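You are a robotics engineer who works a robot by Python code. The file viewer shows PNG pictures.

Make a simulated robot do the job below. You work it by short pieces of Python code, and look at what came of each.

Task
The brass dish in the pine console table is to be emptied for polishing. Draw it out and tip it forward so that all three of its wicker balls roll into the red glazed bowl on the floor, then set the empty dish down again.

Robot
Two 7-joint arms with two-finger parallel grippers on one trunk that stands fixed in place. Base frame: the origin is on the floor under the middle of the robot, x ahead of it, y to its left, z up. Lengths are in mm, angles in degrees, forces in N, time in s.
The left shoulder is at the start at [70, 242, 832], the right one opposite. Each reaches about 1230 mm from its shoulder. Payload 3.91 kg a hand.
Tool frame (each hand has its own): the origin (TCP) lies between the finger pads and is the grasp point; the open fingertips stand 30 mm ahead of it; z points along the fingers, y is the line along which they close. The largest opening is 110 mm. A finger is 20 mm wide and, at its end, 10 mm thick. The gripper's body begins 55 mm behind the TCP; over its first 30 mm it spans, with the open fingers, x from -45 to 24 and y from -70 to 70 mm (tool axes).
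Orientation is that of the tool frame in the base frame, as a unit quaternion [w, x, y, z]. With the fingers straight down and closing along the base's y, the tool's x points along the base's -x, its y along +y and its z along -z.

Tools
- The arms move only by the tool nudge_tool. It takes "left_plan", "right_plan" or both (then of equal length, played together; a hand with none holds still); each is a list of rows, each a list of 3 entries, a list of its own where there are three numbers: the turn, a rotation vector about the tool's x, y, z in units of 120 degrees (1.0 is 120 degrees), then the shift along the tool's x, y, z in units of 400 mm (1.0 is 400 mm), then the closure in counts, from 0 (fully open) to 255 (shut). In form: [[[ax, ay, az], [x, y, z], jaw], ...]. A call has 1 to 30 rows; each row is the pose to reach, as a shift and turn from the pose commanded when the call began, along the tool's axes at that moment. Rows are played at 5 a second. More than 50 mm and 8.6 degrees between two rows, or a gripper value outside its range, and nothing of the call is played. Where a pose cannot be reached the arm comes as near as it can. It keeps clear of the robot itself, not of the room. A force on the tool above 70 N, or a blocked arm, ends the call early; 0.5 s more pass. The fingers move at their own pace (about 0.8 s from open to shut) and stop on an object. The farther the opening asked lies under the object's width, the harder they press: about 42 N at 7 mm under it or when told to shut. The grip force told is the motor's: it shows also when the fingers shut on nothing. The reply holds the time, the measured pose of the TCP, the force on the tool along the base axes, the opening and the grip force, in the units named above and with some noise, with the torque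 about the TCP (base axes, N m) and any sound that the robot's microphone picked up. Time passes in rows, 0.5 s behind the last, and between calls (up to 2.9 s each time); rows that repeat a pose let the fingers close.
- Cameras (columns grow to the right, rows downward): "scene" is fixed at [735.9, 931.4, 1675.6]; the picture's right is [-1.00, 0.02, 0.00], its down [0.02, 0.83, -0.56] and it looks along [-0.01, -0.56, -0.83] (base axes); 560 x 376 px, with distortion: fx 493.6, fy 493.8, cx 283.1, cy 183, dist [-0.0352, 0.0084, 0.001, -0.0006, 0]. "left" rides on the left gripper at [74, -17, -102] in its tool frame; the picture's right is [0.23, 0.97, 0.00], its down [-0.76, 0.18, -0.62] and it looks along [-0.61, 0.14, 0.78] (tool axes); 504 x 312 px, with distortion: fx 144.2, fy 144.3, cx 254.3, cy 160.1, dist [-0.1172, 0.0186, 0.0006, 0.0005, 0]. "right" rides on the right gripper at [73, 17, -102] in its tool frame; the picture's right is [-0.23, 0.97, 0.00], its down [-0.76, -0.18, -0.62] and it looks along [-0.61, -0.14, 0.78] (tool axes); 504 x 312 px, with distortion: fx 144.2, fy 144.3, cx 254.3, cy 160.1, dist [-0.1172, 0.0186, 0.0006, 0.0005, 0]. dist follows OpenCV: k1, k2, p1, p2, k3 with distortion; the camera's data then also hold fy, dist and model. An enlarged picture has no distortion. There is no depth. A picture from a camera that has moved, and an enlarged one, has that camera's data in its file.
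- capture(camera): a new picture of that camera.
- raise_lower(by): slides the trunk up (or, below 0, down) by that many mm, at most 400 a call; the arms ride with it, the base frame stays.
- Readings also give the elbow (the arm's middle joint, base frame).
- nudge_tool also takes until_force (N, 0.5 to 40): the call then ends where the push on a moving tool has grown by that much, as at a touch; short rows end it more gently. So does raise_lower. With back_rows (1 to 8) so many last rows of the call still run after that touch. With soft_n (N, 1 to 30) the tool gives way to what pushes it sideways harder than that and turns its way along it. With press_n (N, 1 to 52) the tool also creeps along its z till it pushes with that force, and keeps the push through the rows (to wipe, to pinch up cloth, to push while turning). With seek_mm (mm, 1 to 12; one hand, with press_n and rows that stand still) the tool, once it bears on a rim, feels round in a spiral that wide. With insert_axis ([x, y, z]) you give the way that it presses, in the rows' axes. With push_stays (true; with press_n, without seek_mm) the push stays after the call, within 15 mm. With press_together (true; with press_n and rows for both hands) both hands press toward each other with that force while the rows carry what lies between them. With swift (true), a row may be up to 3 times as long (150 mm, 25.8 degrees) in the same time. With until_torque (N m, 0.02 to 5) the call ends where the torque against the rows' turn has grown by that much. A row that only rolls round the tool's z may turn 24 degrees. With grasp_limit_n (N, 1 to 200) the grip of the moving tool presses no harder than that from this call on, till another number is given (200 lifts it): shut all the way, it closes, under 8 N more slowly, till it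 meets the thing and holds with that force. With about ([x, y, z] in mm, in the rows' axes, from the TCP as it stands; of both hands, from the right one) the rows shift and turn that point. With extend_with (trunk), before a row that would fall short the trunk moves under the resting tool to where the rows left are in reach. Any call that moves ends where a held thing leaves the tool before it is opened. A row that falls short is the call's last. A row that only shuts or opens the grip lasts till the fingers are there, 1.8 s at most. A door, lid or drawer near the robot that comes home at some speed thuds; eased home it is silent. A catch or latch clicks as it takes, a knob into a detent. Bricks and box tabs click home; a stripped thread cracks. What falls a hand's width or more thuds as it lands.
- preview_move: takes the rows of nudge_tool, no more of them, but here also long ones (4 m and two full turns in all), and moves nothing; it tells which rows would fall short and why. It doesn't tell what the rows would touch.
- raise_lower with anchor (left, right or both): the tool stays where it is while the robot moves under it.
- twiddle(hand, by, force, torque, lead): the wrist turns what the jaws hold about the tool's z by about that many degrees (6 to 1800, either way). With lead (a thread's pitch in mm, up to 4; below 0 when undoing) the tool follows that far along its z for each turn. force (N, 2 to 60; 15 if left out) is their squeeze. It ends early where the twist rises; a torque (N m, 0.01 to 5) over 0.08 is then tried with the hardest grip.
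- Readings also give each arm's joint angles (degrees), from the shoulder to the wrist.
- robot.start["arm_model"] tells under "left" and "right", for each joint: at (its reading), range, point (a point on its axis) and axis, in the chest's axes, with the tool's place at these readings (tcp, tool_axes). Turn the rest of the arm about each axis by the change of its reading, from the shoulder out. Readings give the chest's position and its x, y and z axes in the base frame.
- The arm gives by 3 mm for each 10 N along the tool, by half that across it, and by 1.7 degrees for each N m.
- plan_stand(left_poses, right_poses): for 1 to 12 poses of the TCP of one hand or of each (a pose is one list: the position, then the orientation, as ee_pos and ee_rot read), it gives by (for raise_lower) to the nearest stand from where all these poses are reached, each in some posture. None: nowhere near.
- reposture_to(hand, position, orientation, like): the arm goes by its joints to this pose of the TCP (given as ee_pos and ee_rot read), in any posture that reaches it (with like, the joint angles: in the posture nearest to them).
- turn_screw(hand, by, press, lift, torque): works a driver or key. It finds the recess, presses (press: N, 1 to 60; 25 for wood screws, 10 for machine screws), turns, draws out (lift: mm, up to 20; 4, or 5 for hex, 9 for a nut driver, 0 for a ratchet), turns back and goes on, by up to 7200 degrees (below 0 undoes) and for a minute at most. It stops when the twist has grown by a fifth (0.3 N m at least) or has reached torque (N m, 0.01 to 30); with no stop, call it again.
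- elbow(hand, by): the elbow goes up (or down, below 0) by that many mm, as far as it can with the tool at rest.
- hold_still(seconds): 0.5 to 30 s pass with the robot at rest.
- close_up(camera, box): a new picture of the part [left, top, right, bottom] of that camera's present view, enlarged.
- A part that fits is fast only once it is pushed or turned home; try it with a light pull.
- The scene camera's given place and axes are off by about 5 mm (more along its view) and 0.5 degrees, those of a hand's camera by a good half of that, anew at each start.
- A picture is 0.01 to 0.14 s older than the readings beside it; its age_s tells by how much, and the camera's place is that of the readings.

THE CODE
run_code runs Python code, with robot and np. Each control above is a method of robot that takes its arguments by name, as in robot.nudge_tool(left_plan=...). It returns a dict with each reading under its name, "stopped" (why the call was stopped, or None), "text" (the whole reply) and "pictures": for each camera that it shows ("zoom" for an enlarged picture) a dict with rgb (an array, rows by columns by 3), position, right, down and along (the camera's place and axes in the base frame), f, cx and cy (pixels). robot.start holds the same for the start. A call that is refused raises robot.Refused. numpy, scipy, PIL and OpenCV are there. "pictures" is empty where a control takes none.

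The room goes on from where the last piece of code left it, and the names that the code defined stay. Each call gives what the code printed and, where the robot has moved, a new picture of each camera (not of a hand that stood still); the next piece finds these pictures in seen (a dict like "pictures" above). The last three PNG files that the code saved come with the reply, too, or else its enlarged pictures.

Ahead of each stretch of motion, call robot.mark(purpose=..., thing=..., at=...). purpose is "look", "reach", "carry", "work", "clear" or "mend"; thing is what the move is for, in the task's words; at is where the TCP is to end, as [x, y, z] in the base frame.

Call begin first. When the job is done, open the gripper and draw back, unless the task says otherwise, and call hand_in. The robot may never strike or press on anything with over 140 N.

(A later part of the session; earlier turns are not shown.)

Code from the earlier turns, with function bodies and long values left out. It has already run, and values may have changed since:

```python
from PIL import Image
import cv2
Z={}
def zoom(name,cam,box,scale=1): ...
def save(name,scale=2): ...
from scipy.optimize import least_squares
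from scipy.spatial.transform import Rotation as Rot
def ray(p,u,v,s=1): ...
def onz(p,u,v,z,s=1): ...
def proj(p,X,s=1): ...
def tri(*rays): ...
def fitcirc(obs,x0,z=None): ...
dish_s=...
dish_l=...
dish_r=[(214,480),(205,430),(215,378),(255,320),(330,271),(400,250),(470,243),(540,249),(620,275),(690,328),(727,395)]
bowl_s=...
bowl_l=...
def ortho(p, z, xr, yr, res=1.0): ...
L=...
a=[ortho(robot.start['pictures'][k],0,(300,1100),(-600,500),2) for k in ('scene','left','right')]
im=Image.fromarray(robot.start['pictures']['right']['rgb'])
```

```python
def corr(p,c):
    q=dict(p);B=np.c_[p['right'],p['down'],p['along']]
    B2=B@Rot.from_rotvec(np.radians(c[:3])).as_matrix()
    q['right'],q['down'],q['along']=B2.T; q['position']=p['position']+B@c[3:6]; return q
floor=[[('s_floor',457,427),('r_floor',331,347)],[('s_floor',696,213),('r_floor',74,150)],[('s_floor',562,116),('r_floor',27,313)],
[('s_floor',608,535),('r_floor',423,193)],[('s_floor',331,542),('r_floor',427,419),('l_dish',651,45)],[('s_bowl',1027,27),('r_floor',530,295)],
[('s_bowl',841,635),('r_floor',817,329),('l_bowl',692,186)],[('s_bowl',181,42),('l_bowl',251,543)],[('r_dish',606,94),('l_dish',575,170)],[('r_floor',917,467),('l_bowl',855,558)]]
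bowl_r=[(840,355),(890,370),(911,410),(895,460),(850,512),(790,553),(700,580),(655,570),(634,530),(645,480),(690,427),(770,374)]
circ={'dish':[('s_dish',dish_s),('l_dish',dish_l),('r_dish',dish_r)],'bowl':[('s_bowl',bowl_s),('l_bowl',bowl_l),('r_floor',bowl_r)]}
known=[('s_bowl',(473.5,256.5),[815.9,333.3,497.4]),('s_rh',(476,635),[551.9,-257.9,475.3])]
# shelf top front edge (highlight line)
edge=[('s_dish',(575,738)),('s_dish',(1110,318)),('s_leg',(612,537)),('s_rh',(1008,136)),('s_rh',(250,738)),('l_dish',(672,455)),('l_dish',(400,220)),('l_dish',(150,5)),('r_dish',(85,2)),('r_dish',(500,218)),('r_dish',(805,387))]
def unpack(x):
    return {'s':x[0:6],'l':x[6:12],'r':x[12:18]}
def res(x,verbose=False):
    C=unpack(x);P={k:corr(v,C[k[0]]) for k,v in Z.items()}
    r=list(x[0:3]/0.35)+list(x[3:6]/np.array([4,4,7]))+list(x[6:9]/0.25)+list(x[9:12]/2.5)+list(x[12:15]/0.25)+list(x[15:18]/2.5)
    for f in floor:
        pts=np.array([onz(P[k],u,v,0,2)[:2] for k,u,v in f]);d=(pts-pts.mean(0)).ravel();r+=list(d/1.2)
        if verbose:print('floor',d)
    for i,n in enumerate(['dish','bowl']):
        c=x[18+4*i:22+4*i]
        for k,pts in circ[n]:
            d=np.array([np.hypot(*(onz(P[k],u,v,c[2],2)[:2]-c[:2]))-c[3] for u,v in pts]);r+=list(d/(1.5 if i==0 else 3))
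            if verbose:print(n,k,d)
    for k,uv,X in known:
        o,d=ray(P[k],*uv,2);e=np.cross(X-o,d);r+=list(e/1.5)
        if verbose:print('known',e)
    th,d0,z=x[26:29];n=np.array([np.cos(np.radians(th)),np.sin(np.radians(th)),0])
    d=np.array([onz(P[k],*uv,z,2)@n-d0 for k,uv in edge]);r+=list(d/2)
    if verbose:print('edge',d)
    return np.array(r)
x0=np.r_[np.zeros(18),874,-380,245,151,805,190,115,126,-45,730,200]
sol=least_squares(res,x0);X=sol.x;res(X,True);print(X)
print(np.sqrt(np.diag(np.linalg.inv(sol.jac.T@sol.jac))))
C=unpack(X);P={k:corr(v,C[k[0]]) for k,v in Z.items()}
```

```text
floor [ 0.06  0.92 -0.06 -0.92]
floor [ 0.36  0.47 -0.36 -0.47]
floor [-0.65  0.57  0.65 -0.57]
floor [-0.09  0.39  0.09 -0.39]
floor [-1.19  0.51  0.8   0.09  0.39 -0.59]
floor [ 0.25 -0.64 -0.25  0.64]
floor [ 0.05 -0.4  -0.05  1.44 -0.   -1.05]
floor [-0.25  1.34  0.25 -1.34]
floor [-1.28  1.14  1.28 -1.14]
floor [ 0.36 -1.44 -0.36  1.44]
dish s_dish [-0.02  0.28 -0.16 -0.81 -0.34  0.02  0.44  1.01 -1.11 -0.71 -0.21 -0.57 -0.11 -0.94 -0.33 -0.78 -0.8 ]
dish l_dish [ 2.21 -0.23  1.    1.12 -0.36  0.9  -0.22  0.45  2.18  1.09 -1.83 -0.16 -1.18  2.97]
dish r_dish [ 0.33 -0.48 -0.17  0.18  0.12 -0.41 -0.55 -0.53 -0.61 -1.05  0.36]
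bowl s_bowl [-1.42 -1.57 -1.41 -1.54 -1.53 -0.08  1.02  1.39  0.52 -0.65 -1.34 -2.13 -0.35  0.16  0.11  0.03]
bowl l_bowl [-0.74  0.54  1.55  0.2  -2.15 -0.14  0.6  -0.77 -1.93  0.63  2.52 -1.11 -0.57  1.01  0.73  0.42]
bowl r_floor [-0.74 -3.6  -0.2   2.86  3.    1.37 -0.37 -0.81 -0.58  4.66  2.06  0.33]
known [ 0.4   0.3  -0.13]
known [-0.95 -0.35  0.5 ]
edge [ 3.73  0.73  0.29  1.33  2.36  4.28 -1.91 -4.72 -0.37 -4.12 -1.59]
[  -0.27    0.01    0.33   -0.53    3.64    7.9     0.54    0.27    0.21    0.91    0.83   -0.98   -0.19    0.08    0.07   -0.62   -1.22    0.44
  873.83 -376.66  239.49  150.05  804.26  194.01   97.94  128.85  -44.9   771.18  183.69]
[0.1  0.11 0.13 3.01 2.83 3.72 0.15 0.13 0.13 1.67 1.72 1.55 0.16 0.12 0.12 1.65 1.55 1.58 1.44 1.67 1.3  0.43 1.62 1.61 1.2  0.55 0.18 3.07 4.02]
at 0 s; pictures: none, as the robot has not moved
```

```python
N=np.array([1,-1,0])/2**.5;T=np.array([1,1,0])/2**.5;UP=np.array([0,0,1.])
def tn(X): return np.array([X@N,X@T,X[2]])
def fitline(obs,x0):
    def r(x):
        n=np.array([np.cos(np.radians(x[0])),np.sin(np.radians(x[0])),0]);t=np.cross(UP,n)
        out=[]
        for k,uv in obs:
            o,d=ray(P[k],*uv,2);m=np.cross(d,t);m/=np.linalg.norm(m);out.append((n*x[1]+UP*x[2]-o)@m)
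        return np.array(out)
    s=least_squares(r,x0);return s.x,s.fun
low=[('s_dish',(605,748)),('s_dish',(1118,337)),('s_leg',(613,551)),('s_rh',(1012,167)),('s_rh',(287,748)),('l_dish',(680,446)),('l_dish',(497,288)),('l_dish',(160,0)),('r_dish',(125,0)),('r_dish',(511,209)),('r_dish',(822,384)),('r_left',(146,38)),('r_left',(400,174))]
print('lower shelf bottom edge',fitline(low,[-45,770,170]))
mid=[('s_dish',(198,442)),('s_dish',(810,0)),('s_rh',(0,192)),('s_rh',(268,0)),('r_left',(0,504)),('r_left',(320,533))]
def onn(p,u,v,nn,s=2):
    o,d=ray(p,u,v,s);return o+d*(nn-o@N)/(d@N)
for k,uv in [('s_leg',(604,707)),('s_leg',(630,687)),('s_leg',(404,530)),('s_leg',(431,511)),('s_rh',(968,502)),('s_rh',(1012,467)),('s_rh',(912,470))]:
    print('foot',k,uv,tn(onz(P[k],*uv,0,2)))
print('ball light',tri(ray(P['s_dish'],620,311,2),ray(P['r_dish'],358,441,2)))
print('ball dark',tri(ray(P['s_dish'],513,454,2),ray(P['l_dish'],203,278,2)))
print('ball small',tri(ray(P['s_dish'],462,362,2),ray(P['l_dish'],145,293,2)))
```

```text
lower shelf bottom edge (array([-44.88, 763.98, 177.95]), array([-0.39, -0.06, -0.59,  0.27, -0.08, -0.57,  0.52,  0.39,  0.91,  1.7 , -1.07, -1.85,  0.84]))
foot s_leg (604, 707) [757.41 668.37   0.  ]
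foot s_leg (630, 687) [756.17 640.18   0.  ]
foot s_leg (404, 530) [1021.95  669.12    0.  ]
foot s_leg (431, 511) [1020.71  639.54    0.  ]
foot s_rh (968, 502) [ 758.4  -379.87    0.  ]
foot s_rh (1012, 467) [ 757.78 -409.05   -0.  ]
foot s_rh (912, 470) [ 787.14 -378.82    0.  ]
ball light (array([ 848.73, -435.08,  239.66]), [1.4, 1.4])
ball dark (array([ 898.02, -352.55,  234.57]), [0.0, 0.0])
ball small (array([ 925.14, -423.19,  221.81]), [0.5, 0.5])
at 0 s; pictures: none, as the robot has not moved
```

```python
def fitsph(obs,x0):
    rs=[ray(p,u,v,2) for p,pts in obs for u,v in pts]
    s=least_squares(lambda x:[np.linalg.norm(np.cross(x[:3]-o,d))-x[3] for o,d in rs],x0);return s.x,s.fun
print(fitsph([(P['s_dish'],[(620,217),(711,305),(625,404),(529,315),(685,245),(555,245),(690,372)]),(P['r_dish'],[(282,445),(358,371),(435,435),(303,397),(412,390)]),(P['l_dish'],[(115,200),(30,240),(60,137),(0,100)])],[849,-435,240,44]))
print(fitsph([(P['s_dish'],[(513,367),(598,455),(518,541),(428,455),(575,395),(455,515)]),(P['l_dish'],[(313,310),(250,344),(160,210),(72,235),(265,255),(140,312)]),(P['r_dish'],[(515,406),(467,437),(565,427)])],[898,-352,235,40]))
print(fitsph([(P['s_dish'],[(462,297),(396,362),(527,355),(415,317),(508,317)]),(P['l_dish'],[(44,270),(90,320),(190,346),(140,339)])],[925,-423,222,32]))
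for nm,k,uv in [('low top','s_dish',(563,748)),('low top','s_dish',(1118,305)),('low hl','s_dish',(575,745)),('low bot','s_dish',(605,748)),('low top','s_rh',(1012,131)),('mid bot','s_dish',(198,442)),('mid top','s_dish',(190,410)),('mid bot','r_left',(0,504)),('mid bot','r_left',(0,340))]:
    print(nm,tn(onn(P[k],*uv,764)))
def q2R(q): return Rot.from_quat([q[1],q[2],q[3],q[0]])
def R2q(R):
    q=R.as_quat();return [q[3],q[0],q[1],q[2]]
def U(h): return np.array([np.cos(np.radians(h)),np.sin(np.radians(h)),0])
def ori(h,pitch):
    a=np.radians(pitch);z=U(h)*np.cos(a)-UP*np.sin(a);y=-(U(h)*np.sin(a)+UP*np.cos(a));return Rot.from_matrix(np.c_[np.cross(y,z),y,z])
cmd=[np.array(robot.start['left_ee_pos']),q2R(robot.start['left_ee_rot'])]
def jaw(w): return float(np.clip(255*(1-w/110),0,255))
def rows(poses):
    p0,R0=cmd
    return [[list(map(float,np.degrees((R0.inv()*R).as_rotvec())/120)),list(map(float,R0.inv().apply(p-p0)/400)),int(round(j))] for p,R,j in poses]
def ease(n):
    s=np.arange(1,n+1)/n;return 0.5-0.5*np.cos(np.pi*s)
def slerp(R0,R1,s): return R0*Rot.from_rotvec((R0.inv()*R1).as_rotvec()*s)
def steps(poses):
    pp=[(cmd[0],cmd[1],0)]+list(poses)
    return max(np.linalg.norm(a[0]-b[0]) for a,b in zip(pp,pp[1:])),max(np.degrees((a[1].inv()*b[1]).magnitude()) for a,b in zip(pp,pp[1:]))
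def go(poses,**kw):
    global last
    last=robot.nudge_tool(left_plan=rows(poses),**kw);print(last['text'])
    if last['stopped'] is None: cmd[0],cmd[1]=poses[-1][0].copy(),poses[-1][1]
    else: cmd[0],cmd[1]=np.array(last['left_ee_pos']),q2R(last['left_ee_rot'])
    return last
DC=X[18:21].copy();DR=X[21];BC=X[22:25].copy();BR=X[25]
rim=DC-N*DR;Rg=ori(-45,32);zg=Rg.apply([0,0,1])
pre=rim-zg*75
print(rim,pre)
path=[(cmd[0]+(pre-cmd[0])*s,slerp(cmd[1],Rg,s),jaw(110-76*s)) for s in ease(19)]
print(steps(path))
pv=robot.preview_move(left_plan=rows(path));print(pv)
```

```text
(array([ 849.45, -433.12,  243.29,   43.66]), array([ 0.22, -0.13, -0.22, -1.02,  0.4 , -0.72,  0.01,  0.35,  0.25, -0.21, -0.05,  0.72,  1.05,  0.94, -0.52, -1.08]))
(array([ 897.88, -348.38,  238.42,   39.3 ]), array([ 1.01,  0.23,  0.25, -0.5 ,  0.86, -0.9 ,  1.21,  1.24,  0.41, -1.18, -1.53, -0.85,  1.23, -0.95, -0.53]))
(array([ 924.9 , -414.08,  228.57,   31.52]), array([ 0.63, -0.77, -0.05, -0.28,  0.45, -0.93,  0.09,  0.59,  0.26]))
low top [764.   471.98 199.88]
low top [764.    97.88 201.16]
low hl [764.   464.93 195.47]
low bot [764.   447.76 177.09]
low top [ 764.   -366.48  199.67]
mid bot [764.   624.35 528.16]
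mid top [764.   624.73 545.86]
mid bot [764.   -11.34 581.97]
mid bot [764.   -73.87 528.83]
[ 767.73 -270.56  239.49] [ 722.75 -225.59  279.23]
(np.float64(46.28803196672156), np.float64(5.963202736859723))
{'stopped': None, 'text': 'every row is in reach', 'every row is in reach': '', 'pictures': {}}
at 0 s; pictures: scene
```

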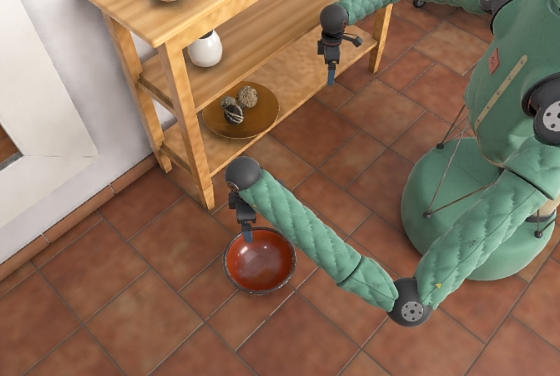

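```python
AM=robot.start['arm_model']['left']
chest=np.array(robot.start['chest position']);CA=np.array(robot.start['chest axes']).T
def fk(q,chest=chest):
    R=np.eye(3);t=np.zeros(3);pts=[]
    for i in range(7):
        p=np.array(AM['point'][i]);pts.append(R@p+t)
        Ri=Rot.from_rotvec(np.array(AM['axis'][i])*np.radians(q[i]-AM['at'][i])).as_matrix()
        t=R@(p-Ri@p)+t;R=R@Ri
    return chest+CA@(R@AM['tcp']+t),Rot.from_matrix(CA@R@np.array(AM['tool_axes']).T),[chest+CA@p for p in pts]
rg=np.array(AM['range'])
def ik(p,R,q0):
    q0=np.clip(q0,rg[:,0]+.01,rg[:,1]-.01)
    def r(q):
        a,b,_=fk(q);return np.r_[a-p,np.degrees((b*R.inv()).as_rotvec())*5,0.05*(q-q0)]
    return least_squares(r,q0,bounds=rg.T).x
q=np.array(robot.start['left_joint angles']);print(fk(q)[0],R2q(fk(q)[1]))
def seg(a,b,n): return [(a[0]+(b[0]-a[0])*s,slerp(a[1],b[1],s),255) for s in np.arange(1,n+1)/n]
g=(rim+zg*12,Rg);out=(g[0]-N*310+UP*15,Rg);lev=(np.array([475,194,200.]),ori(0,32));pour=(np.array([530,194,300.]),ori(0,72))
for nm,pp in [('pre',path),('g',seg(path[-1],g,4)),('out',seg(g,out,8)),('lev',seg(out,lev,8)),('pour',seg(lev,pour,8))]:
    for p,R,j in pp:q=ik(p,R,q)
    print(nm,q,'elbow',fk(q)[2][3],'wrist',fk(q)[2][5])
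print(robot.plan_stand(left_poses=[list(map(float,list(a[0])+R2q(a[1]))) for a in (g,out,lev,pour)]))
```

```text
[812.62 269.18 533.84] [np.float64(0.003509908423305433), np.float64(-0.00024768962275894635), np.float64(0.9999935824405591), np.float64(0.0006739958512286658)]
pre [ 10.77  -5.48 -34.08  90.23  13.84 -45.28  75.84] elbow [200.89 170.24 310.66] wrist [ 608.83 -111.6   379.91]
g [ 16.94 -10.06 -34.36  74.57  14.63 -37.2   74.52] elbow [253.81 127.5  334.83] wrist [ 661.   -163.77  333.81]
out [ -7.77  11.92 -32.08 112.93  18.9  -43.08  74.86] elbow [ 29.42 334.96 299.27] wrist [441.8   55.43 348.81]
lev [-32.04  -5.37  -2.14 119.88  -4.27 -29.91  88.32] elbow [-183.74  190.44  355.88] wrist [313.84 194.04 300.68]
pour [-10.92  -8.67  -0.93 126.58  -8.1  -97.42  85.54] elbow [  5.6  160.35 299.95] wrist [471.26 194.04 480.72]
{'stopped': None, 'text': 'by: -100.0', 'by': -100.0, 'pictures': {}}
at 0 s; pictures: scene
```

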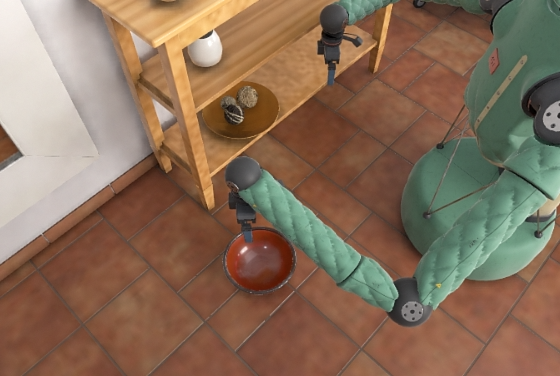

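```python
def ps(*pp): return robot.plan_stand(left_poses=[list(map(float,list(a[0])+R2q(a[1]))) for a in pp])['by']
for nm,a in zip('g out lev pour'.split(),(g,out,lev,pour)): print(nm,ps(a))
lip_t=Rg.inv().apply(DC+N*DR-g[0])
def lippose(h,tilt,back,z,p0=32):
    R=ori(h,p0+tilt);lip=np.r_[BC[:2],z]-U(h)*back;return (lip-R.apply(lip_t),R)
for h in (15,0,-15,-30,-45):
    print(h,[ps(lippose(h,t,50,z)) for t,z in [(0,200),(0,170),(15,140),(30,120),(45,115),(55,115)]])
for h in (0,-20,-45):
    pp=[path[-1]]+[a+(255,) for a in (g,out,lippose(h,0,50,190),lippose(h,25,50,125),lippose(h,50,50,115))]
    print(h,robot.preview_move(left_plan=rows(pp))['text'])
```

```text
g -100.0
out 0.0
lev 0.0
pour 0.0
15 [0.0, 0.0, 0.0, 0.0, 0.0, 0.0]
0 [0.0, 0.0, 0.0, 0.0, 0.0, 0.0]
-15 [0.0, 0.0, 0.0, 0.0, 0.0, 0.0]
-30 [0.0, 0.0, 0.0, 0.0, 0.0, 0.0]
-45 [0.0, 0.0, 0.0, 0.0, 0.0, 0.0]
0 every row is in reach
-20 every row is in reach
-45 every row is in reach
at 0 s; pictures: scene
```

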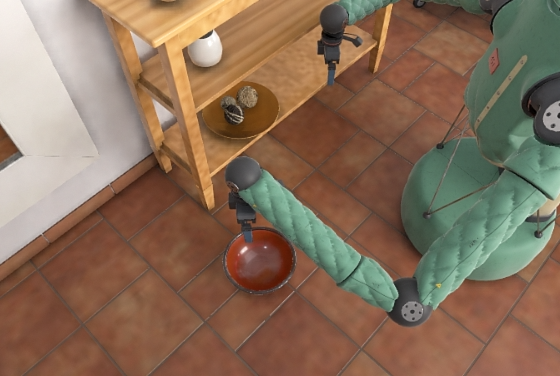

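```python
robot.mark(purpose='reach',thing='brass dish',at=[float(v) for v in g[0]])
r=go(path)
```

```text
t: 4.9
left_ee_pos: [720.6, -224.4, 281.6]
left_ee_rot: [0.182, -0.332, 0.81, -0.447]
left_ft_force: [-0.4, 0.0, -0.3]
left_torque: [0.02, 0.02, 0.01]
left_width: 34.9
left_gripper_force: 0.0
left_joint angles: [16.4, 1.8, -43.5, 91.4, 13.6, -43.8, 89.2]
left_elbow: [246.9, 235.0, 321.2]
right_ee_pos: [551.9, -323.1, 505.1]
right_ee_rot: [-0.001, -0.001, 1.0, 0.001]
right_ft_force: [-0.5, -0.8, 0.1]
right_torque: [0.02, 0.0, 0.0]
right_width: 109.9
right_gripper_force: 0.1
right_joint angles: [26.0, 57.5, -31.9, 130.8, 65.9, -107.0, 53.1]
right_elbow: [232.0, -691.2, 568.4]
left joints allow a turn about the tool's z of: [360.0, -20.0]
trunk travel left (down, up): [-277.0, 663.0]
chest position: [6.0, -2.8, 831.0]
chest axes: [[1.0, 0.0, -0.0065], [0.0, 1.0, 0.0038], [0.0065, -0.0038, 1.0]]
at 5 s; pictures: scene, left
```

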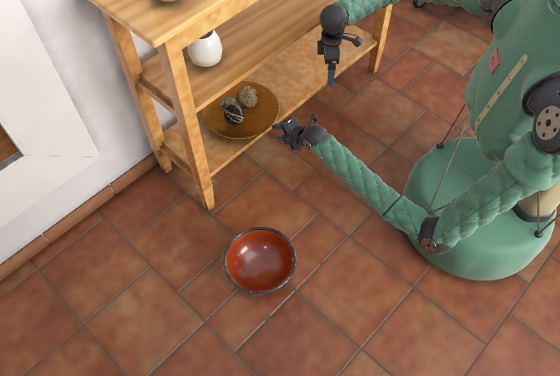

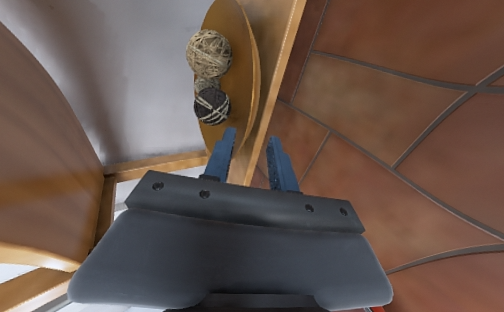

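```python
def circ3(c,r,n=120):
    a=np.linspace(0,2*np.pi,n);return np.c_[c[0]+r*np.cos(a),c[1]+r*np.sin(a),np.full(n,c[2])]
def overlay(name,curves,s=2,out=None):
    p=corr(Z[name],C[name[0]]);im=cv2.resize(p['rgb'],None,fx=s,fy=s,interpolation=cv2.INTER_CUBIC)
    for pts,col in curves:
        pts=np.atleast_2d(pts);ok=(pts-p['position'])@p['along']>1
        for u,v in proj(p,pts[ok],s):
            if abs(u)<5000 and abs(v)<5000: cv2.circle(im,(int(round(u)),int(round(v))),1,col,-1)
    Image.fromarray(im).save((out or name+'_ov')+'.png')
zoom('l_d2','left',[170,0,310,190],2)
tt=np.linspace(100,640,100)[:,None]
overlay('l_d2',[(circ3(DC,DR),(0,255,0)),(N*764+T*tt+UP*178,(255,0,0)),(N*764+T*tt+UP*197,(0,0,255))])
zoom('s_d2','scene',[195,75,325,160],2)
```

```text
l_d2 {'position': array([ 614.1, -221.7,  349.4]), 'right': array([-0.53,  0.21, -0.82]), 'down': array([0.1 , 0.98, 0.18]), 'along': array([ 0.84,  0.01, -0.54]), 'f': 200.1, 'cx': 276.9, 'cy': 269.0, 'age_s': 0.047, 'rgb': (313, 504, 3)}
s_d2 {'position': array([ 735.9,  931.4, 1675.6]), 'right': array([-1.  ,  0.02,  0.  ]), 'down': array([ 0.02,  0.83, -0.56]), 'along': array([-0.01, -0.56, -0.83]), 'f': 2120.0, 'cx': 379.3, 'cy': 469.8, 'age_s': 0.026, 'rgb': (375, 560, 3)}
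at 5 s; pictures: l_d2.png, l_d2_ov.png, s_d2.png
```

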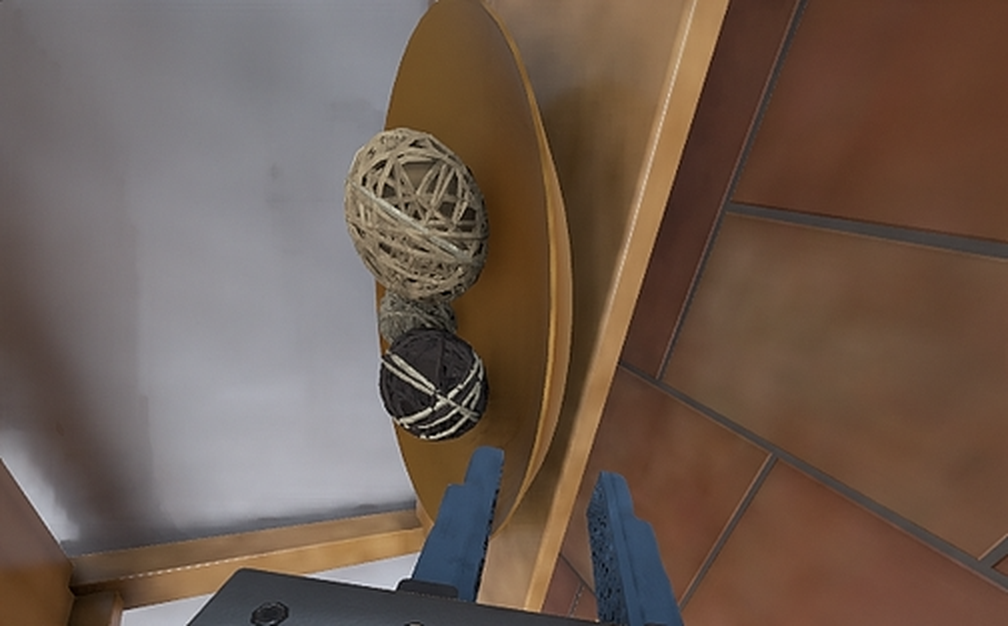

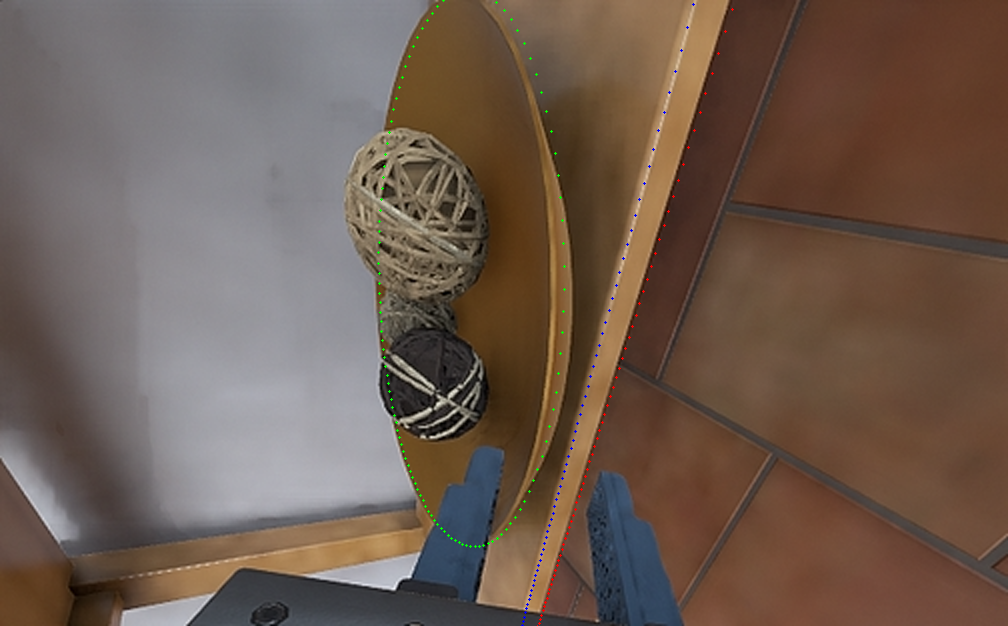

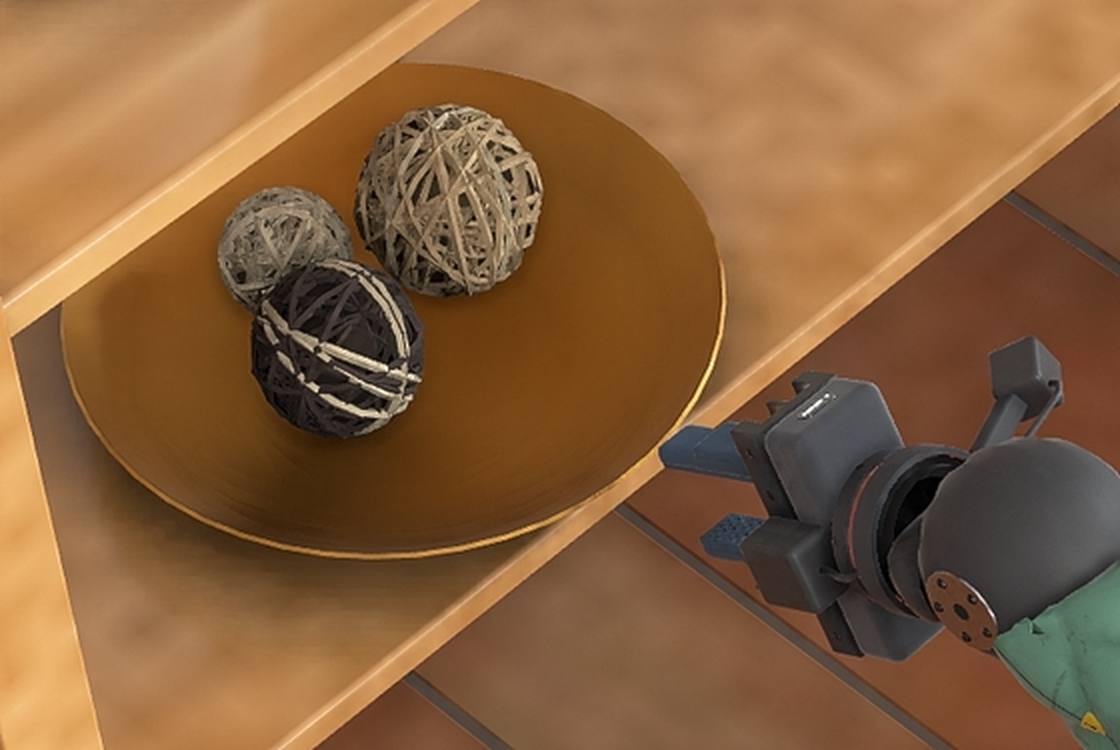

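```python
zoom('l_d3','left',[225,25,285,95],2)
zoom('l_d4','left',[215,85,290,165],2)
zoom('l_d5','left',[190,0,270,50],2)
```

```text
l_d3 {'position': array([ 614.1, -221.7,  349.4]), 'right': array([-0.53,  0.21, -0.82]), 'down': array([0.1 , 0.98, 0.18]), 'along': array([ 0.84,  0.01, -0.54]), 'f': 526.0, 'cx': 249.3, 'cy': 555.8, 'age_s': 0.047, 'rgb': (313, 504, 3)}
l_d4 {'position': array([ 614.1, -221.7,  349.4]), 'right': array([-0.53,  0.21, -0.82]), 'down': array([0.1 , 0.98, 0.18]), 'along': array([ 0.84,  0.01, -0.54]), 'f': 540.8, 'cx': 259.1, 'cy': 294.2, 'age_s': 0.047, 'rgb': (313, 504, 3)}
l_d5 {'position': array([ 614.1, -221.7,  349.4]), 'right': array([-0.53,  0.21, -0.82]), 'down': array([0.1 , 0.98, 0.18]), 'along': array([ 0.84,  0.01, -0.54]), 'f': 618.6, 'cx': 378.2, 'cy': 822.2, 'age_s': 0.047, 'rgb': (313, 504, 3)}
at 5 s; pictures: l_d3.png, l_d4.png, l_d5.png
```

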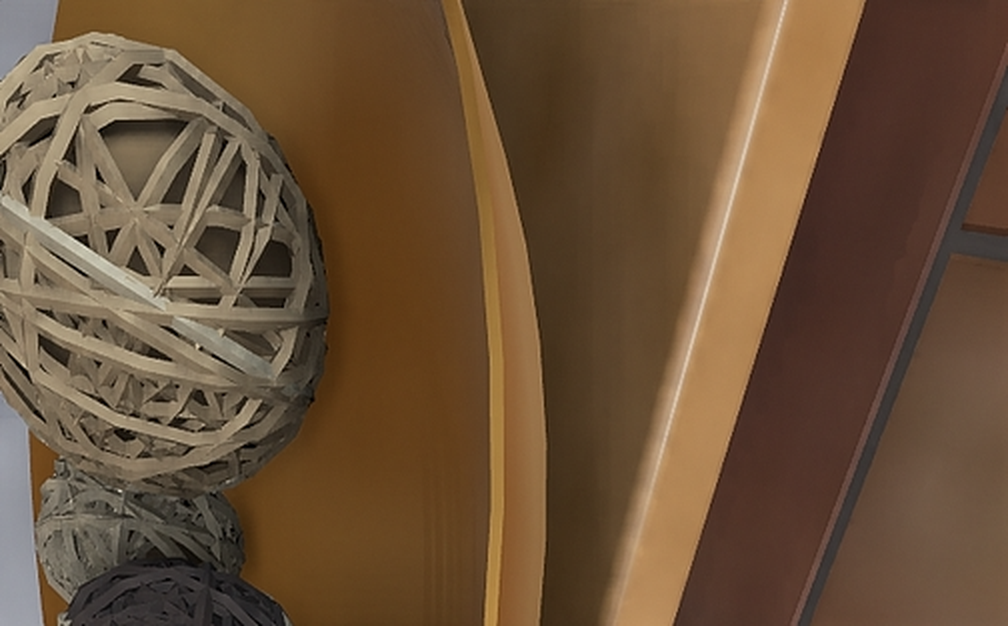

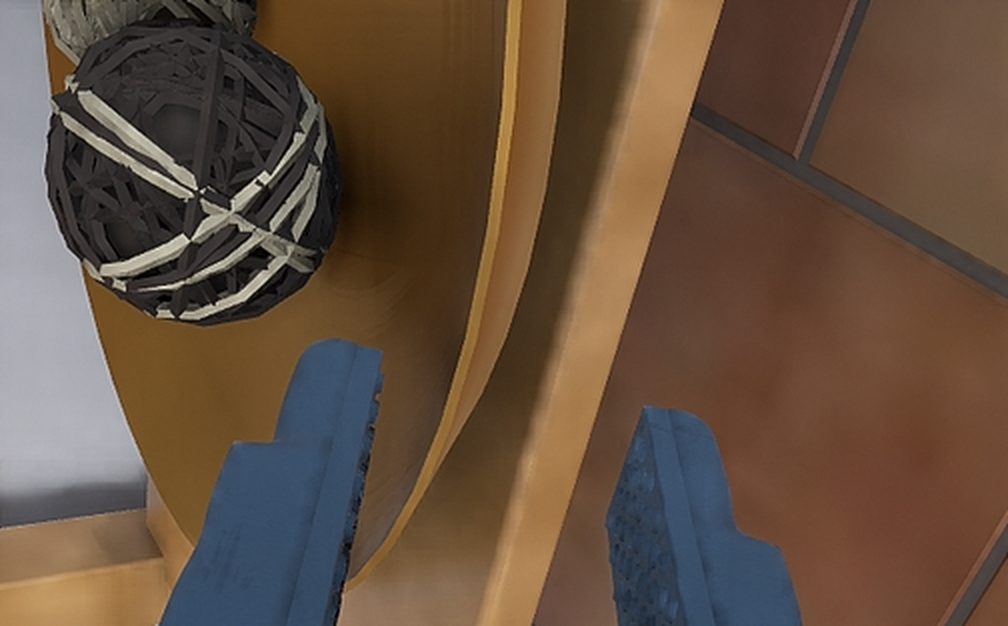

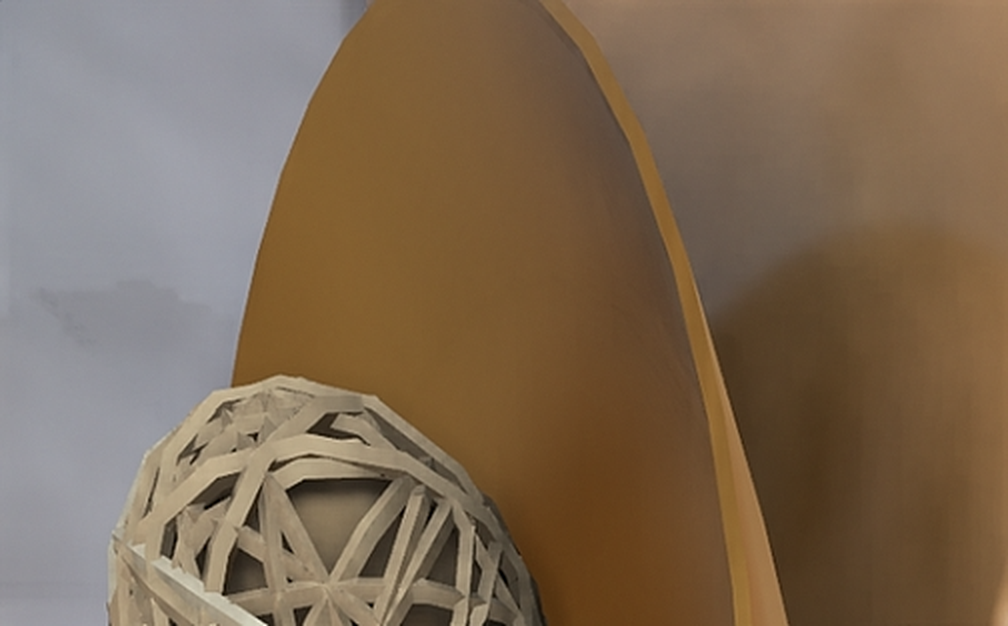

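```python
circ['dish']=circ['dish'][:3]+[('l_d3',[(454,0),(474,100),(491,200),(501,300),(504,400),(503,500),(498,620),(30,450),(42,620)]),
('l_d4',[(522,0),(514,130),(495,270),(472,370),(445,450),(415,512),(385,560),(146,470),(112,385),(88,295),(44,0)]),
('l_d5',[(371,0),(310,100),(262,240),(232,385),(562,0),(596,42),(636,118),(684,246)])]
tp=np.array(r['left_ee_pos']);tR=q2R(r['left_ee_rot']);w=r['left_width']
P={k:corr(v,C[k[0]]) for k,v in Z.items()}
for X_ in ([10,-w/2,30],[10,w/2,30],[-10,w/2,30]): print(proj(P['l_d4'],tp+tR.apply(X_),2),proj(Z['l_d4'],tp+tR.apply(X_),2))
for uv in [(724,210),(661,382),(777,452)]:print(onz(P['l_d2'],*uv,0,2))
print(onz(P['r_dish'],606,94,0,2),onz(P['l_dish'],334,97,0,2))
floor[8].append(('l_d2',661,382));floor[4].append(('l_d2',777,452));floor.append([('l_d2',724,210),('l_dish',334,97)])
edge=low+[('l_d3',(865,0)),('l_d3',(676,625)),('l_d4',(724,0)),('l_d4',(534,625))]
sol=least_squares(res,X);X=sol.x;res(X,True);print(X)
C=unpack(X);P={k:corr(v,C[k[0]]) for k,v in Z.items()}
```

```text
[[385.3  341.06]] [[397.12 334.59]]
[[639.2  395.02]] [[652.8  389.68]]
[[598.95 513.65]] [[611.08 508.89]]
[ 787.23 -459.92    0.  ]
[ 886.07 -356.82    0.  ]
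[ 786.69 -251.71    0.  ]
[ 787.11 -249.32    0.  ] [ 785.25 -454.96    0.  ]
floor [-1.94  0.67  1.94 -0.67]
floor [-1.57  3.34  1.57 -3.34]
floor [-3.02  1.36  3.02 -1.36]
floor [-0.93  3.5   0.93 -3.5 ]
floor [-20.    12.82 -11.73  18.25 -16.36  15.72  48.1  -46.79]
floor [-0.86 -0.18  0.86  0.18]
floor [ 1.82 -5.14  4.04  1.6  -5.86  3.53]
floor [-6.   -4.19  6.    4.19]
floor [-16.73  24.95 -21.78  22.22  38.51 -47.17]
floor [ 2.75 -7.82 -2.75  7.82]
floor [-21.05   2.55  21.05  -2.55]
dish s_dish [ 5.15  1.96 -2.89 -6.36 -6.48 -5.35 -3.93 -2.29 -3.71 -3.06 -2.81 -3.94 -3.92 -4.33 -2.04  0.22  3.25]
dish l_dish [ -5.5   -7.96  -7.26  -7.86  -9.77  -7.92  -6.34  -2.98   2.88   5.82   4.01   1.22  -7.78 -12.65]
dish r_dish [  9.1    4.37   2.28   1.22   0.24  -1.27  -2.77  -4.58  -7.3  -10.24  -8.5 ]
dish l_d3 [  2.59   1.58   1.58   1.42   0.88   0.79   1.96 -15.23  -7.66]
dish l_d4 [  1.15   2.72   5.58   8.51  11.72  15.09  19.44  26.96  19.23   7.97 -15.69]
dish l_d5 [ 7.19  4.32 -0.44 -5.85  7.4   6.9   5.68  4.26]
bowl s_bowl [-5.46 -6.19 -6.28 -5.27 -3.45 -0.29  1.55  1.55 -0.76 -3.6  -5.56 -6.85 -4.59 -3.29 -2.83 -2.95]
bowl l_bowl [ 2.28  3.37  4.03  2.17 -0.42  2.38  4.42  4.1   3.2   5.53  6.5   1.83  2.06  3.76  3.68  3.47]
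bowl r_floor [ 0.13 -7.59 -7.09 -2.02  3.58  6.67  3.15 -2.75 -4.85  3.58  4.84  4.26]
known [ -1.02 -11.08   5.74]
known [ -1.51 -14.34  14.8 ]
edge [  0.55   0.59   0.58   0.76   0.66  22.63  15.11   9.08  -0.77  -2.55   0.1    4.07  -0.    -3.29 -12.62  -9.87 -25.01]
[   0.5    -2.84    1.55   54.62   22.59    9.71   -2.95    3.52    0.72  -39.2    20.09  -32.48   -4.05    0.83   -0.44   -3.22    4.1     8.73
  901.57 -371.28  261.19  150.81  840.14  190.59  111.15  131.75  -45.36  814.84  150.97]
at 5 s; pictures: none, as the robot has not moved
```

```python
floor[8][-1]=('l_d2',777,452);floor[4].pop()
sol=least_squares(res,x0);X=sol.x;res(X,True);print(X)
C=unpack(X);P={k:corr(v,C[k[0]]) for k,v in Z.items()}
DC=X[18:21].copy();DR=X[21];BC=X[22:25].copy();BR=X[25]
sil=[('l_d3',(484,80)),('l_d3',(508,170)),('l_d3',(527,250)),('l_d3',(541,345)),('l_d3',(547,440)),('l_d3',(546,540)),('l_d3',(541,620)),('l_d4',(566,0)),('l_d4',(557,120)),('l_d4',(537,235)),('l_d4',(508,335)),('l_d4',(475,405))]
for k,uv in sil:
    o,d=ray(P[k],*uv,2)
    print(k,uv,np.array([np.hypot(*(o+d*(DC[2]-dz-o[2])/d[2]-DC)[:2]) for dz in (0,5,10,15,20,25,30,35,40,45)]))
print(tn(DC))
```

```text
floor [ 0.07  0.68 -0.07 -0.68]
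floor [ 0.36  0.27 -0.36 -0.27]
floor [-0.63  0.35  0.63 -0.35]
floor [-0.13  0.18  0.13 -0.18]
floor [-1.02  0.3   0.89  0.33  0.13 -0.63]
floor [ 0.23 -0.83 -0.23  0.83]
floor [-0.12 -0.58 -0.23  1.41  0.35 -0.83]
floor [-0.25  1.53  0.25 -1.53]
floor [-0.25  1.78  1.98 -1.42 -1.73 -0.36]
floor [-0.15 -1.45  0.15  1.45]
floor [ 0.83 -1.   -0.83  1.  ]
dish s_dish [ 0.14  0.31 -0.28 -1.05 -0.64 -0.31  0.11  0.67 -1.43 -1.01 -0.47 -0.74 -0.19 -0.89 -0.15 -0.46 -0.38]
dish l_dish [ 2.92  0.45  1.61  1.61 -0.1   0.88 -0.54 -0.05  1.53  0.43 -2.3  -0.18 -0.82  3.64]
dish r_dish [ 0.18 -0.31  0.24  0.75  0.75  0.17 -0.08 -0.21 -0.55 -1.39 -0.45]
dish l_d3 [-1.21 -1.18 -0.44 -0.09 -0.33 -0.48 -0.02  0.08  1.66]
dish l_d4 [-0.28  0.25  0.8   0.95  0.8   0.36  0.57  0.23  1.18 -0.93 -3.18]
dish l_d5 [ 0.16  0.57  0.77  0.54 -0.58 -0.46 -0.63 -0.52]
bowl s_bowl [-1.17 -1.32 -1.17 -1.34 -1.39 -0.01  1.    1.3   0.36 -0.84 -1.5  -2.23 -0.35  0.26  0.28  0.24]
bowl l_bowl [-0.92  0.43  1.53  0.29 -1.95  0.13  0.89 -0.49 -1.69  0.79  2.58 -1.19 -0.75  0.78  0.49  0.2 ]
bowl r_floor [-0.68 -3.53 -0.19  2.76  2.78  1.06 -0.67 -1.04 -0.72  4.59  2.03  0.36]
known [0.95 0.09 0.02]
known [-0.83 -0.18  0.31]
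edge [ 0.7   0.27  0.96 -0.18  0.28  1.06 -0.66 -0.74 -1.18 -2.15  0.81  2.09 -1.02  0.31 -0.6   0.42 -0.37]
[  -0.3    -0.02    0.36    0.25    3.33    5.42    0.47    0.09    0.24    3.44    1.4    -0.89   -0.17    0.05    0.08    0.8    -0.94    0.36
  873.63 -374.85  241.12  150.01  804.82  195.16   98.    128.93  -44.91  763.3   178.26]
l_d3 (484, 80) [151.69 146.15 140.91 136.   131.48 127.37 123.71 120.56 117.94 115.9 ]
l_d3 (508, 170) [154.19 148.19 142.39 136.82 131.51 126.48 121.77 117.42 113.47 109.97]
l_d3 (527, 250) [156.85 150.6  144.47 138.48 132.67 127.04 121.62 116.45 111.56 106.98]
l_d3 (541, 345) [159.1  152.63 146.22 139.89 133.66 127.52 121.51 115.63 109.91 104.37]
l_d3 (547, 440) [160.48 153.86 147.26 140.7  134.18 127.7  121.27 114.91 108.61 102.39]
l_d3 (546, 540) [161.22 154.5  147.79 141.09 134.39 127.7  121.02 114.35 107.7  101.06]
l_d3 (541, 620) [161.57 154.84 148.11 141.38 134.65 127.92 121.19 114.46 107.74 101.01]
l_d4 (566, 0) [160.99 154.26 147.54 140.82 134.11 127.41 120.73 114.05 107.38 100.74]
l_d4 (557, 120) [161.36 154.64 147.91 141.19 134.46 127.75 121.03 114.32 107.61 100.91]
l_d4 (537, 235) [160.5  153.88 147.3  140.75 134.24 127.77 121.36 115.   108.73 102.53]
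l_d4 (508, 335) [158.35 151.99 145.72 139.57 133.53 127.64 121.91 116.37 111.04 105.96]
l_d4 (475, 405) [154.7  148.67 142.84 137.22 131.85 126.75 121.95 117.5  113.44 109.81]
[882.81 352.69 241.12]
at 5 s; pictures: none, as the robot has not moved
```

```python
cmd[0]=np.array(r['left_ee_pos']);print(np.degrees((cmd[1].inv()*q2R(r['left_ee_rot'])).as_rotvec()))
rim=DC-N*DR;Rg=ori(-45,45);g=(rim+Rg.apply([0,-1.2,9]),Rg);print(g[0])
prof=np.array([(150,0),(140.5,10),(131.3,20),(121,30),(114,35),(105,41),(95,44),(70,44),(40,44)])
dishW=np.vstack([circ3(DC-UP*dz,rr,72) for rr,dz in prof])
dish_t=Rg.inv().apply(dishW-g[0]);lip_t=Rg.inv().apply(DC+N*DR-g[0])
def clear(p,R):
    W=p+R.apply(dish_t);rr=np.hypot(*(W[:,:2]-BC[:2]).T);return np.min(np.hypot(rr-123,W[:,2]-97))-6
out=(g[0]-N*310+UP*20,Rg)
for h in (15,0,-15,-30,-45):
    pp=[a+(255,) for a in (g,out,lippose(h,0,45,200,45),lippose(h,25,45,135,45),lippose(h,45,45,112,45),lippose(h,55,45,110,45),lippose(h,65,45,110,45))]
    print(h,robot.preview_move(left_plan=rows(pp))['text'],[round(clear(*a[:2])) for a in pp])
    q=np.array(r['left_joint angles'])
    for a,b in zip([tuple(cmd)]+pp,pp):
        for p,R,j in seg(a,b,5):q=ik(p,R,q)
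    print('   ',q,fk(q)[2][3],pp[-1][0])
```

```text
[-0.26  0.47  0.16]
[ 772.66 -273.87  235.6 ]
15 every row is in reach [328, 186, 53, 17, 17, 26, 36]
    [  10.76  -23.      9.25  107.23  -27.17 -115.     88.34] [199.86  36.7  347.32] [637.   150.19 373.04]
0 every row is in reach [328, 186, 53, 17, 17, 26, 36]
    [  33.79   36.26  -46.35  105.84   65.54 -115.    142.88] [343.01 540.76 470.42] [631.08 195.16 373.04]
-15 every row is in reach [328, 186, 53, 17, 17, 26, 36]
    [  36.38   40.5   -49.85  105.55   64.89 -115.    126.35] [344.44 572.26 500.08] [637.   240.13 373.04]
-30 every row is in reach [328, 186, 53, 17, 17, 26, 36]
    [  38.41   43.15  -51.85  104.11   61.68 -115.    108.3 ] [345.85 591.13 521.22] [654.35 282.03 373.04]
-45 every row is in reach [328, 186, 53, 17, 17, 26, 36]
    [  39.17   43.87  -51.42  101.64   55.92 -115.     88.87] [347.27 596.47 528.6 ] [681.97 318.02 373.04]
at 5 s; pictures: scene
```

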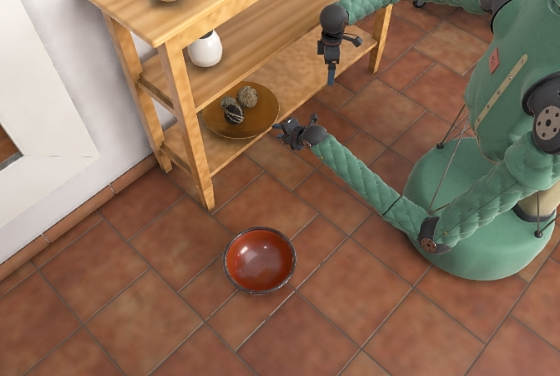

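```python
def bez(pts,s):
    pts=[np.array(p,float) for p in pts]
    while len(pts)>1: pts=[a+(b-a)*s for a,b in zip(pts,pts[1:])]
    return pts[0]
zg=Rg.apply([0,0,1])
path=[(bez([cmd[0],g[0]-zg*60,g[0]-zg*35,g[0]],s),slerp(cmd[1],Rg,min(1,s/0.7)),jaw(34)) for s in ease(9)]
print(steps(path))
robot.mark(purpose='reach',thing='brass dish',at=[float(v) for v in g[0]])
r=go(path)
zoom('l_g','left',[190,60,320,200],2)
zoom('s_g','scene',[195,75,325,160],2)
```

```text
(np.float64(14.377724519885916), np.float64(3.22489472810013))
t: 7.0
left_ee_pos: [774.5, -273.7, 234.2]
left_ee_rot: [0.147, -0.353, 0.854, -0.352]
left_ft_force: [-0.4, -0.1, 0.6]
left_torque: [-0.01, 0.0, 0.0]
left_width: 34.9
left_gripper_force: 0.1
left_joint angles: [24.2, -5.3, -44.4, 75.5, 13.4, -51.1, 89.4]
left_elbow: [313.1, 166.0, 354.1]
right_ee_pos: [551.9, -323.1, 505.1]
right_ee_rot: [-0.001, -0.001, 1.0, 0.001]
right_ft_force: [0.6, 0.0, 0.2]
right_torque: [0.01, 0.02, -0.02]
right_width: 109.9
right_gripper_force: 0.0
right_joint angles: [26.0, 57.5, -32.0, 130.8, 65.9, -107.0, 53.2]
right_elbow: [235.5, -686.8, 571.8]
left joints allow a turn about the tool's z of: [360.0, -10.0]
trunk travel left (down, up): [-277.0, 663.0]
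chest position: [6.5, -3.2, 831.4]
chest axes: [[1.0, 0.0, -0.0071], [0.0, 1.0, 0.0044], [0.0071, -0.0044, 1.0]]
l_g {'position': array([ 678.1, -286.5,  318.1]), 'right': array([-0.65,  0.33, -0.69]), 'down': array([0.14, 0.94, 0.32]), 'along': array([ 0.75,  0.11, -0.65]), 'f': 299.4, 'cx': 250.5, 'cy': 227.0, 'age_s': 0.023, 'rgb': (313, 504, 3)}
s_g {'position': array([ 735.9,  931.4, 1675.6]), 'right': array([-1.  ,  0.02,  0.  ]), 'down': array([ 0.02,  0.83, -0.56]), 'along': array([-0.01, -0.56, -0.83]), 'f': 2120.0, 'cx': 379.3, 'cy': 469.8, 'age_s': 0.034, 'rgb': (375, 560, 3)}
at 7 s; pictures: scene, left, l_g.png, s_g.png
```

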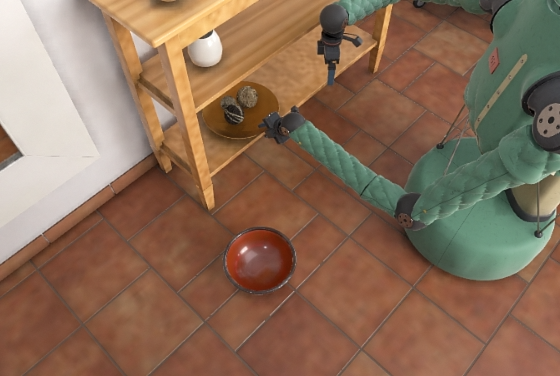

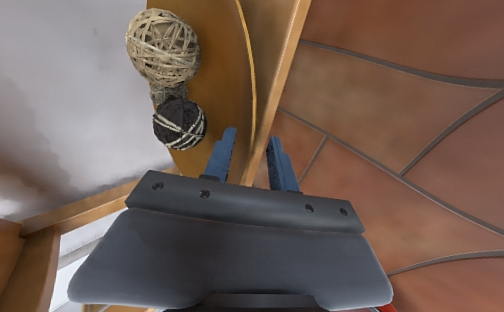

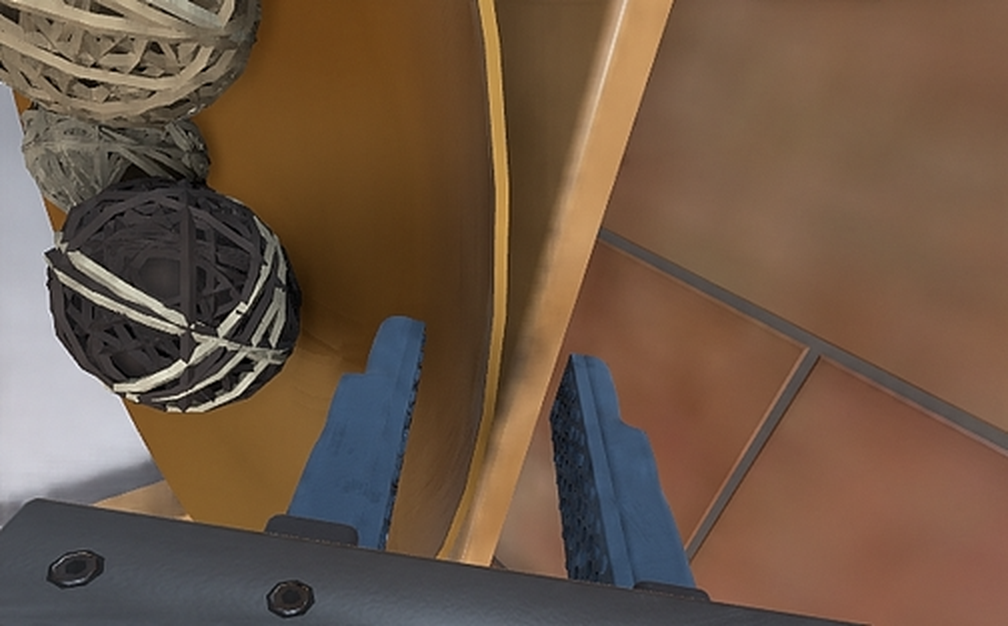

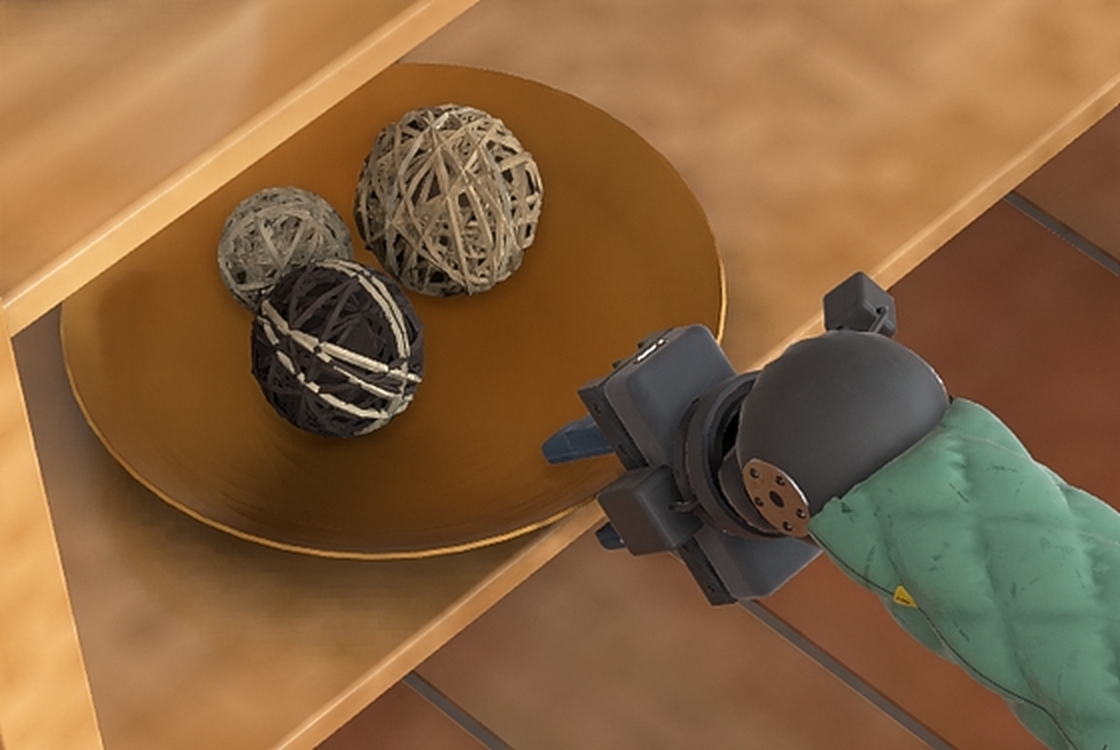

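```python
r=go([(cmd[0],cmd[1],255)])
zoom('s_g2','scene',[195,75,325,160],2)
```

```text
t: 7.8
left_ee_pos: [774.5, -276.4, 236.3]
left_ee_rot: [0.152, -0.348, 0.855, -0.353]
left_ft_force: [-0.5, -2.0, 4.7]
left_mean force: [0.02, -1.13, 2.48]
left_torque: [0.13, -0.38, -0.18]
left_width: 5.4
left_gripper_force: 41.6
left_joint angles: [24.3, -5.3, -44.6, 75.6, 13.2, -51.0, 89.2]
left_elbow: [316.1, 167.5, 353.6]
right_ee_pos: [551.9, -323.2, 505.0]
right_ee_rot: [-0.001, 0.0, 1.0, 0.001]
right_ft_force: [-0.1, 0.0, -0.1]
right_mean force: [0.1, -0.02, 0.29]
right_torque: [0.01, -0.03, -0.04]
right_width: 109.9
right_gripper_force: 0.1
right_joint angles: [26.0, 57.5, -32.0, 130.8, 65.9, -107.0, 53.1]
right_elbow: [233.7, -689.6, 566.2]
left joints allow a turn about the tool's z of: [360.0, -10.0]
trunk travel left (down, up): [-277.0, 663.0]
chest position: [6.2, -3.2, 831.5]
chest axes: [[1.0, -0.0001, -0.0067], [0.0002, 1.0, 0.0043], [0.0067, -0.0043, 1.0]]
s_g2 {'position': array([ 735.9,  931.4, 1675.6]), 'right': array([-1.  ,  0.02,  0.  ]), 'down': array([ 0.02,  0.83, -0.56]), 'along': array([-0.01, -0.56, -0.83]), 'f': 2120.0, 'cx': 379.3, 'cy': 469.8, 'age_s': 0.034, 'rgb': (375, 560, 3)}
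at 8 s; pictures: scene, left, s_g2.png
```

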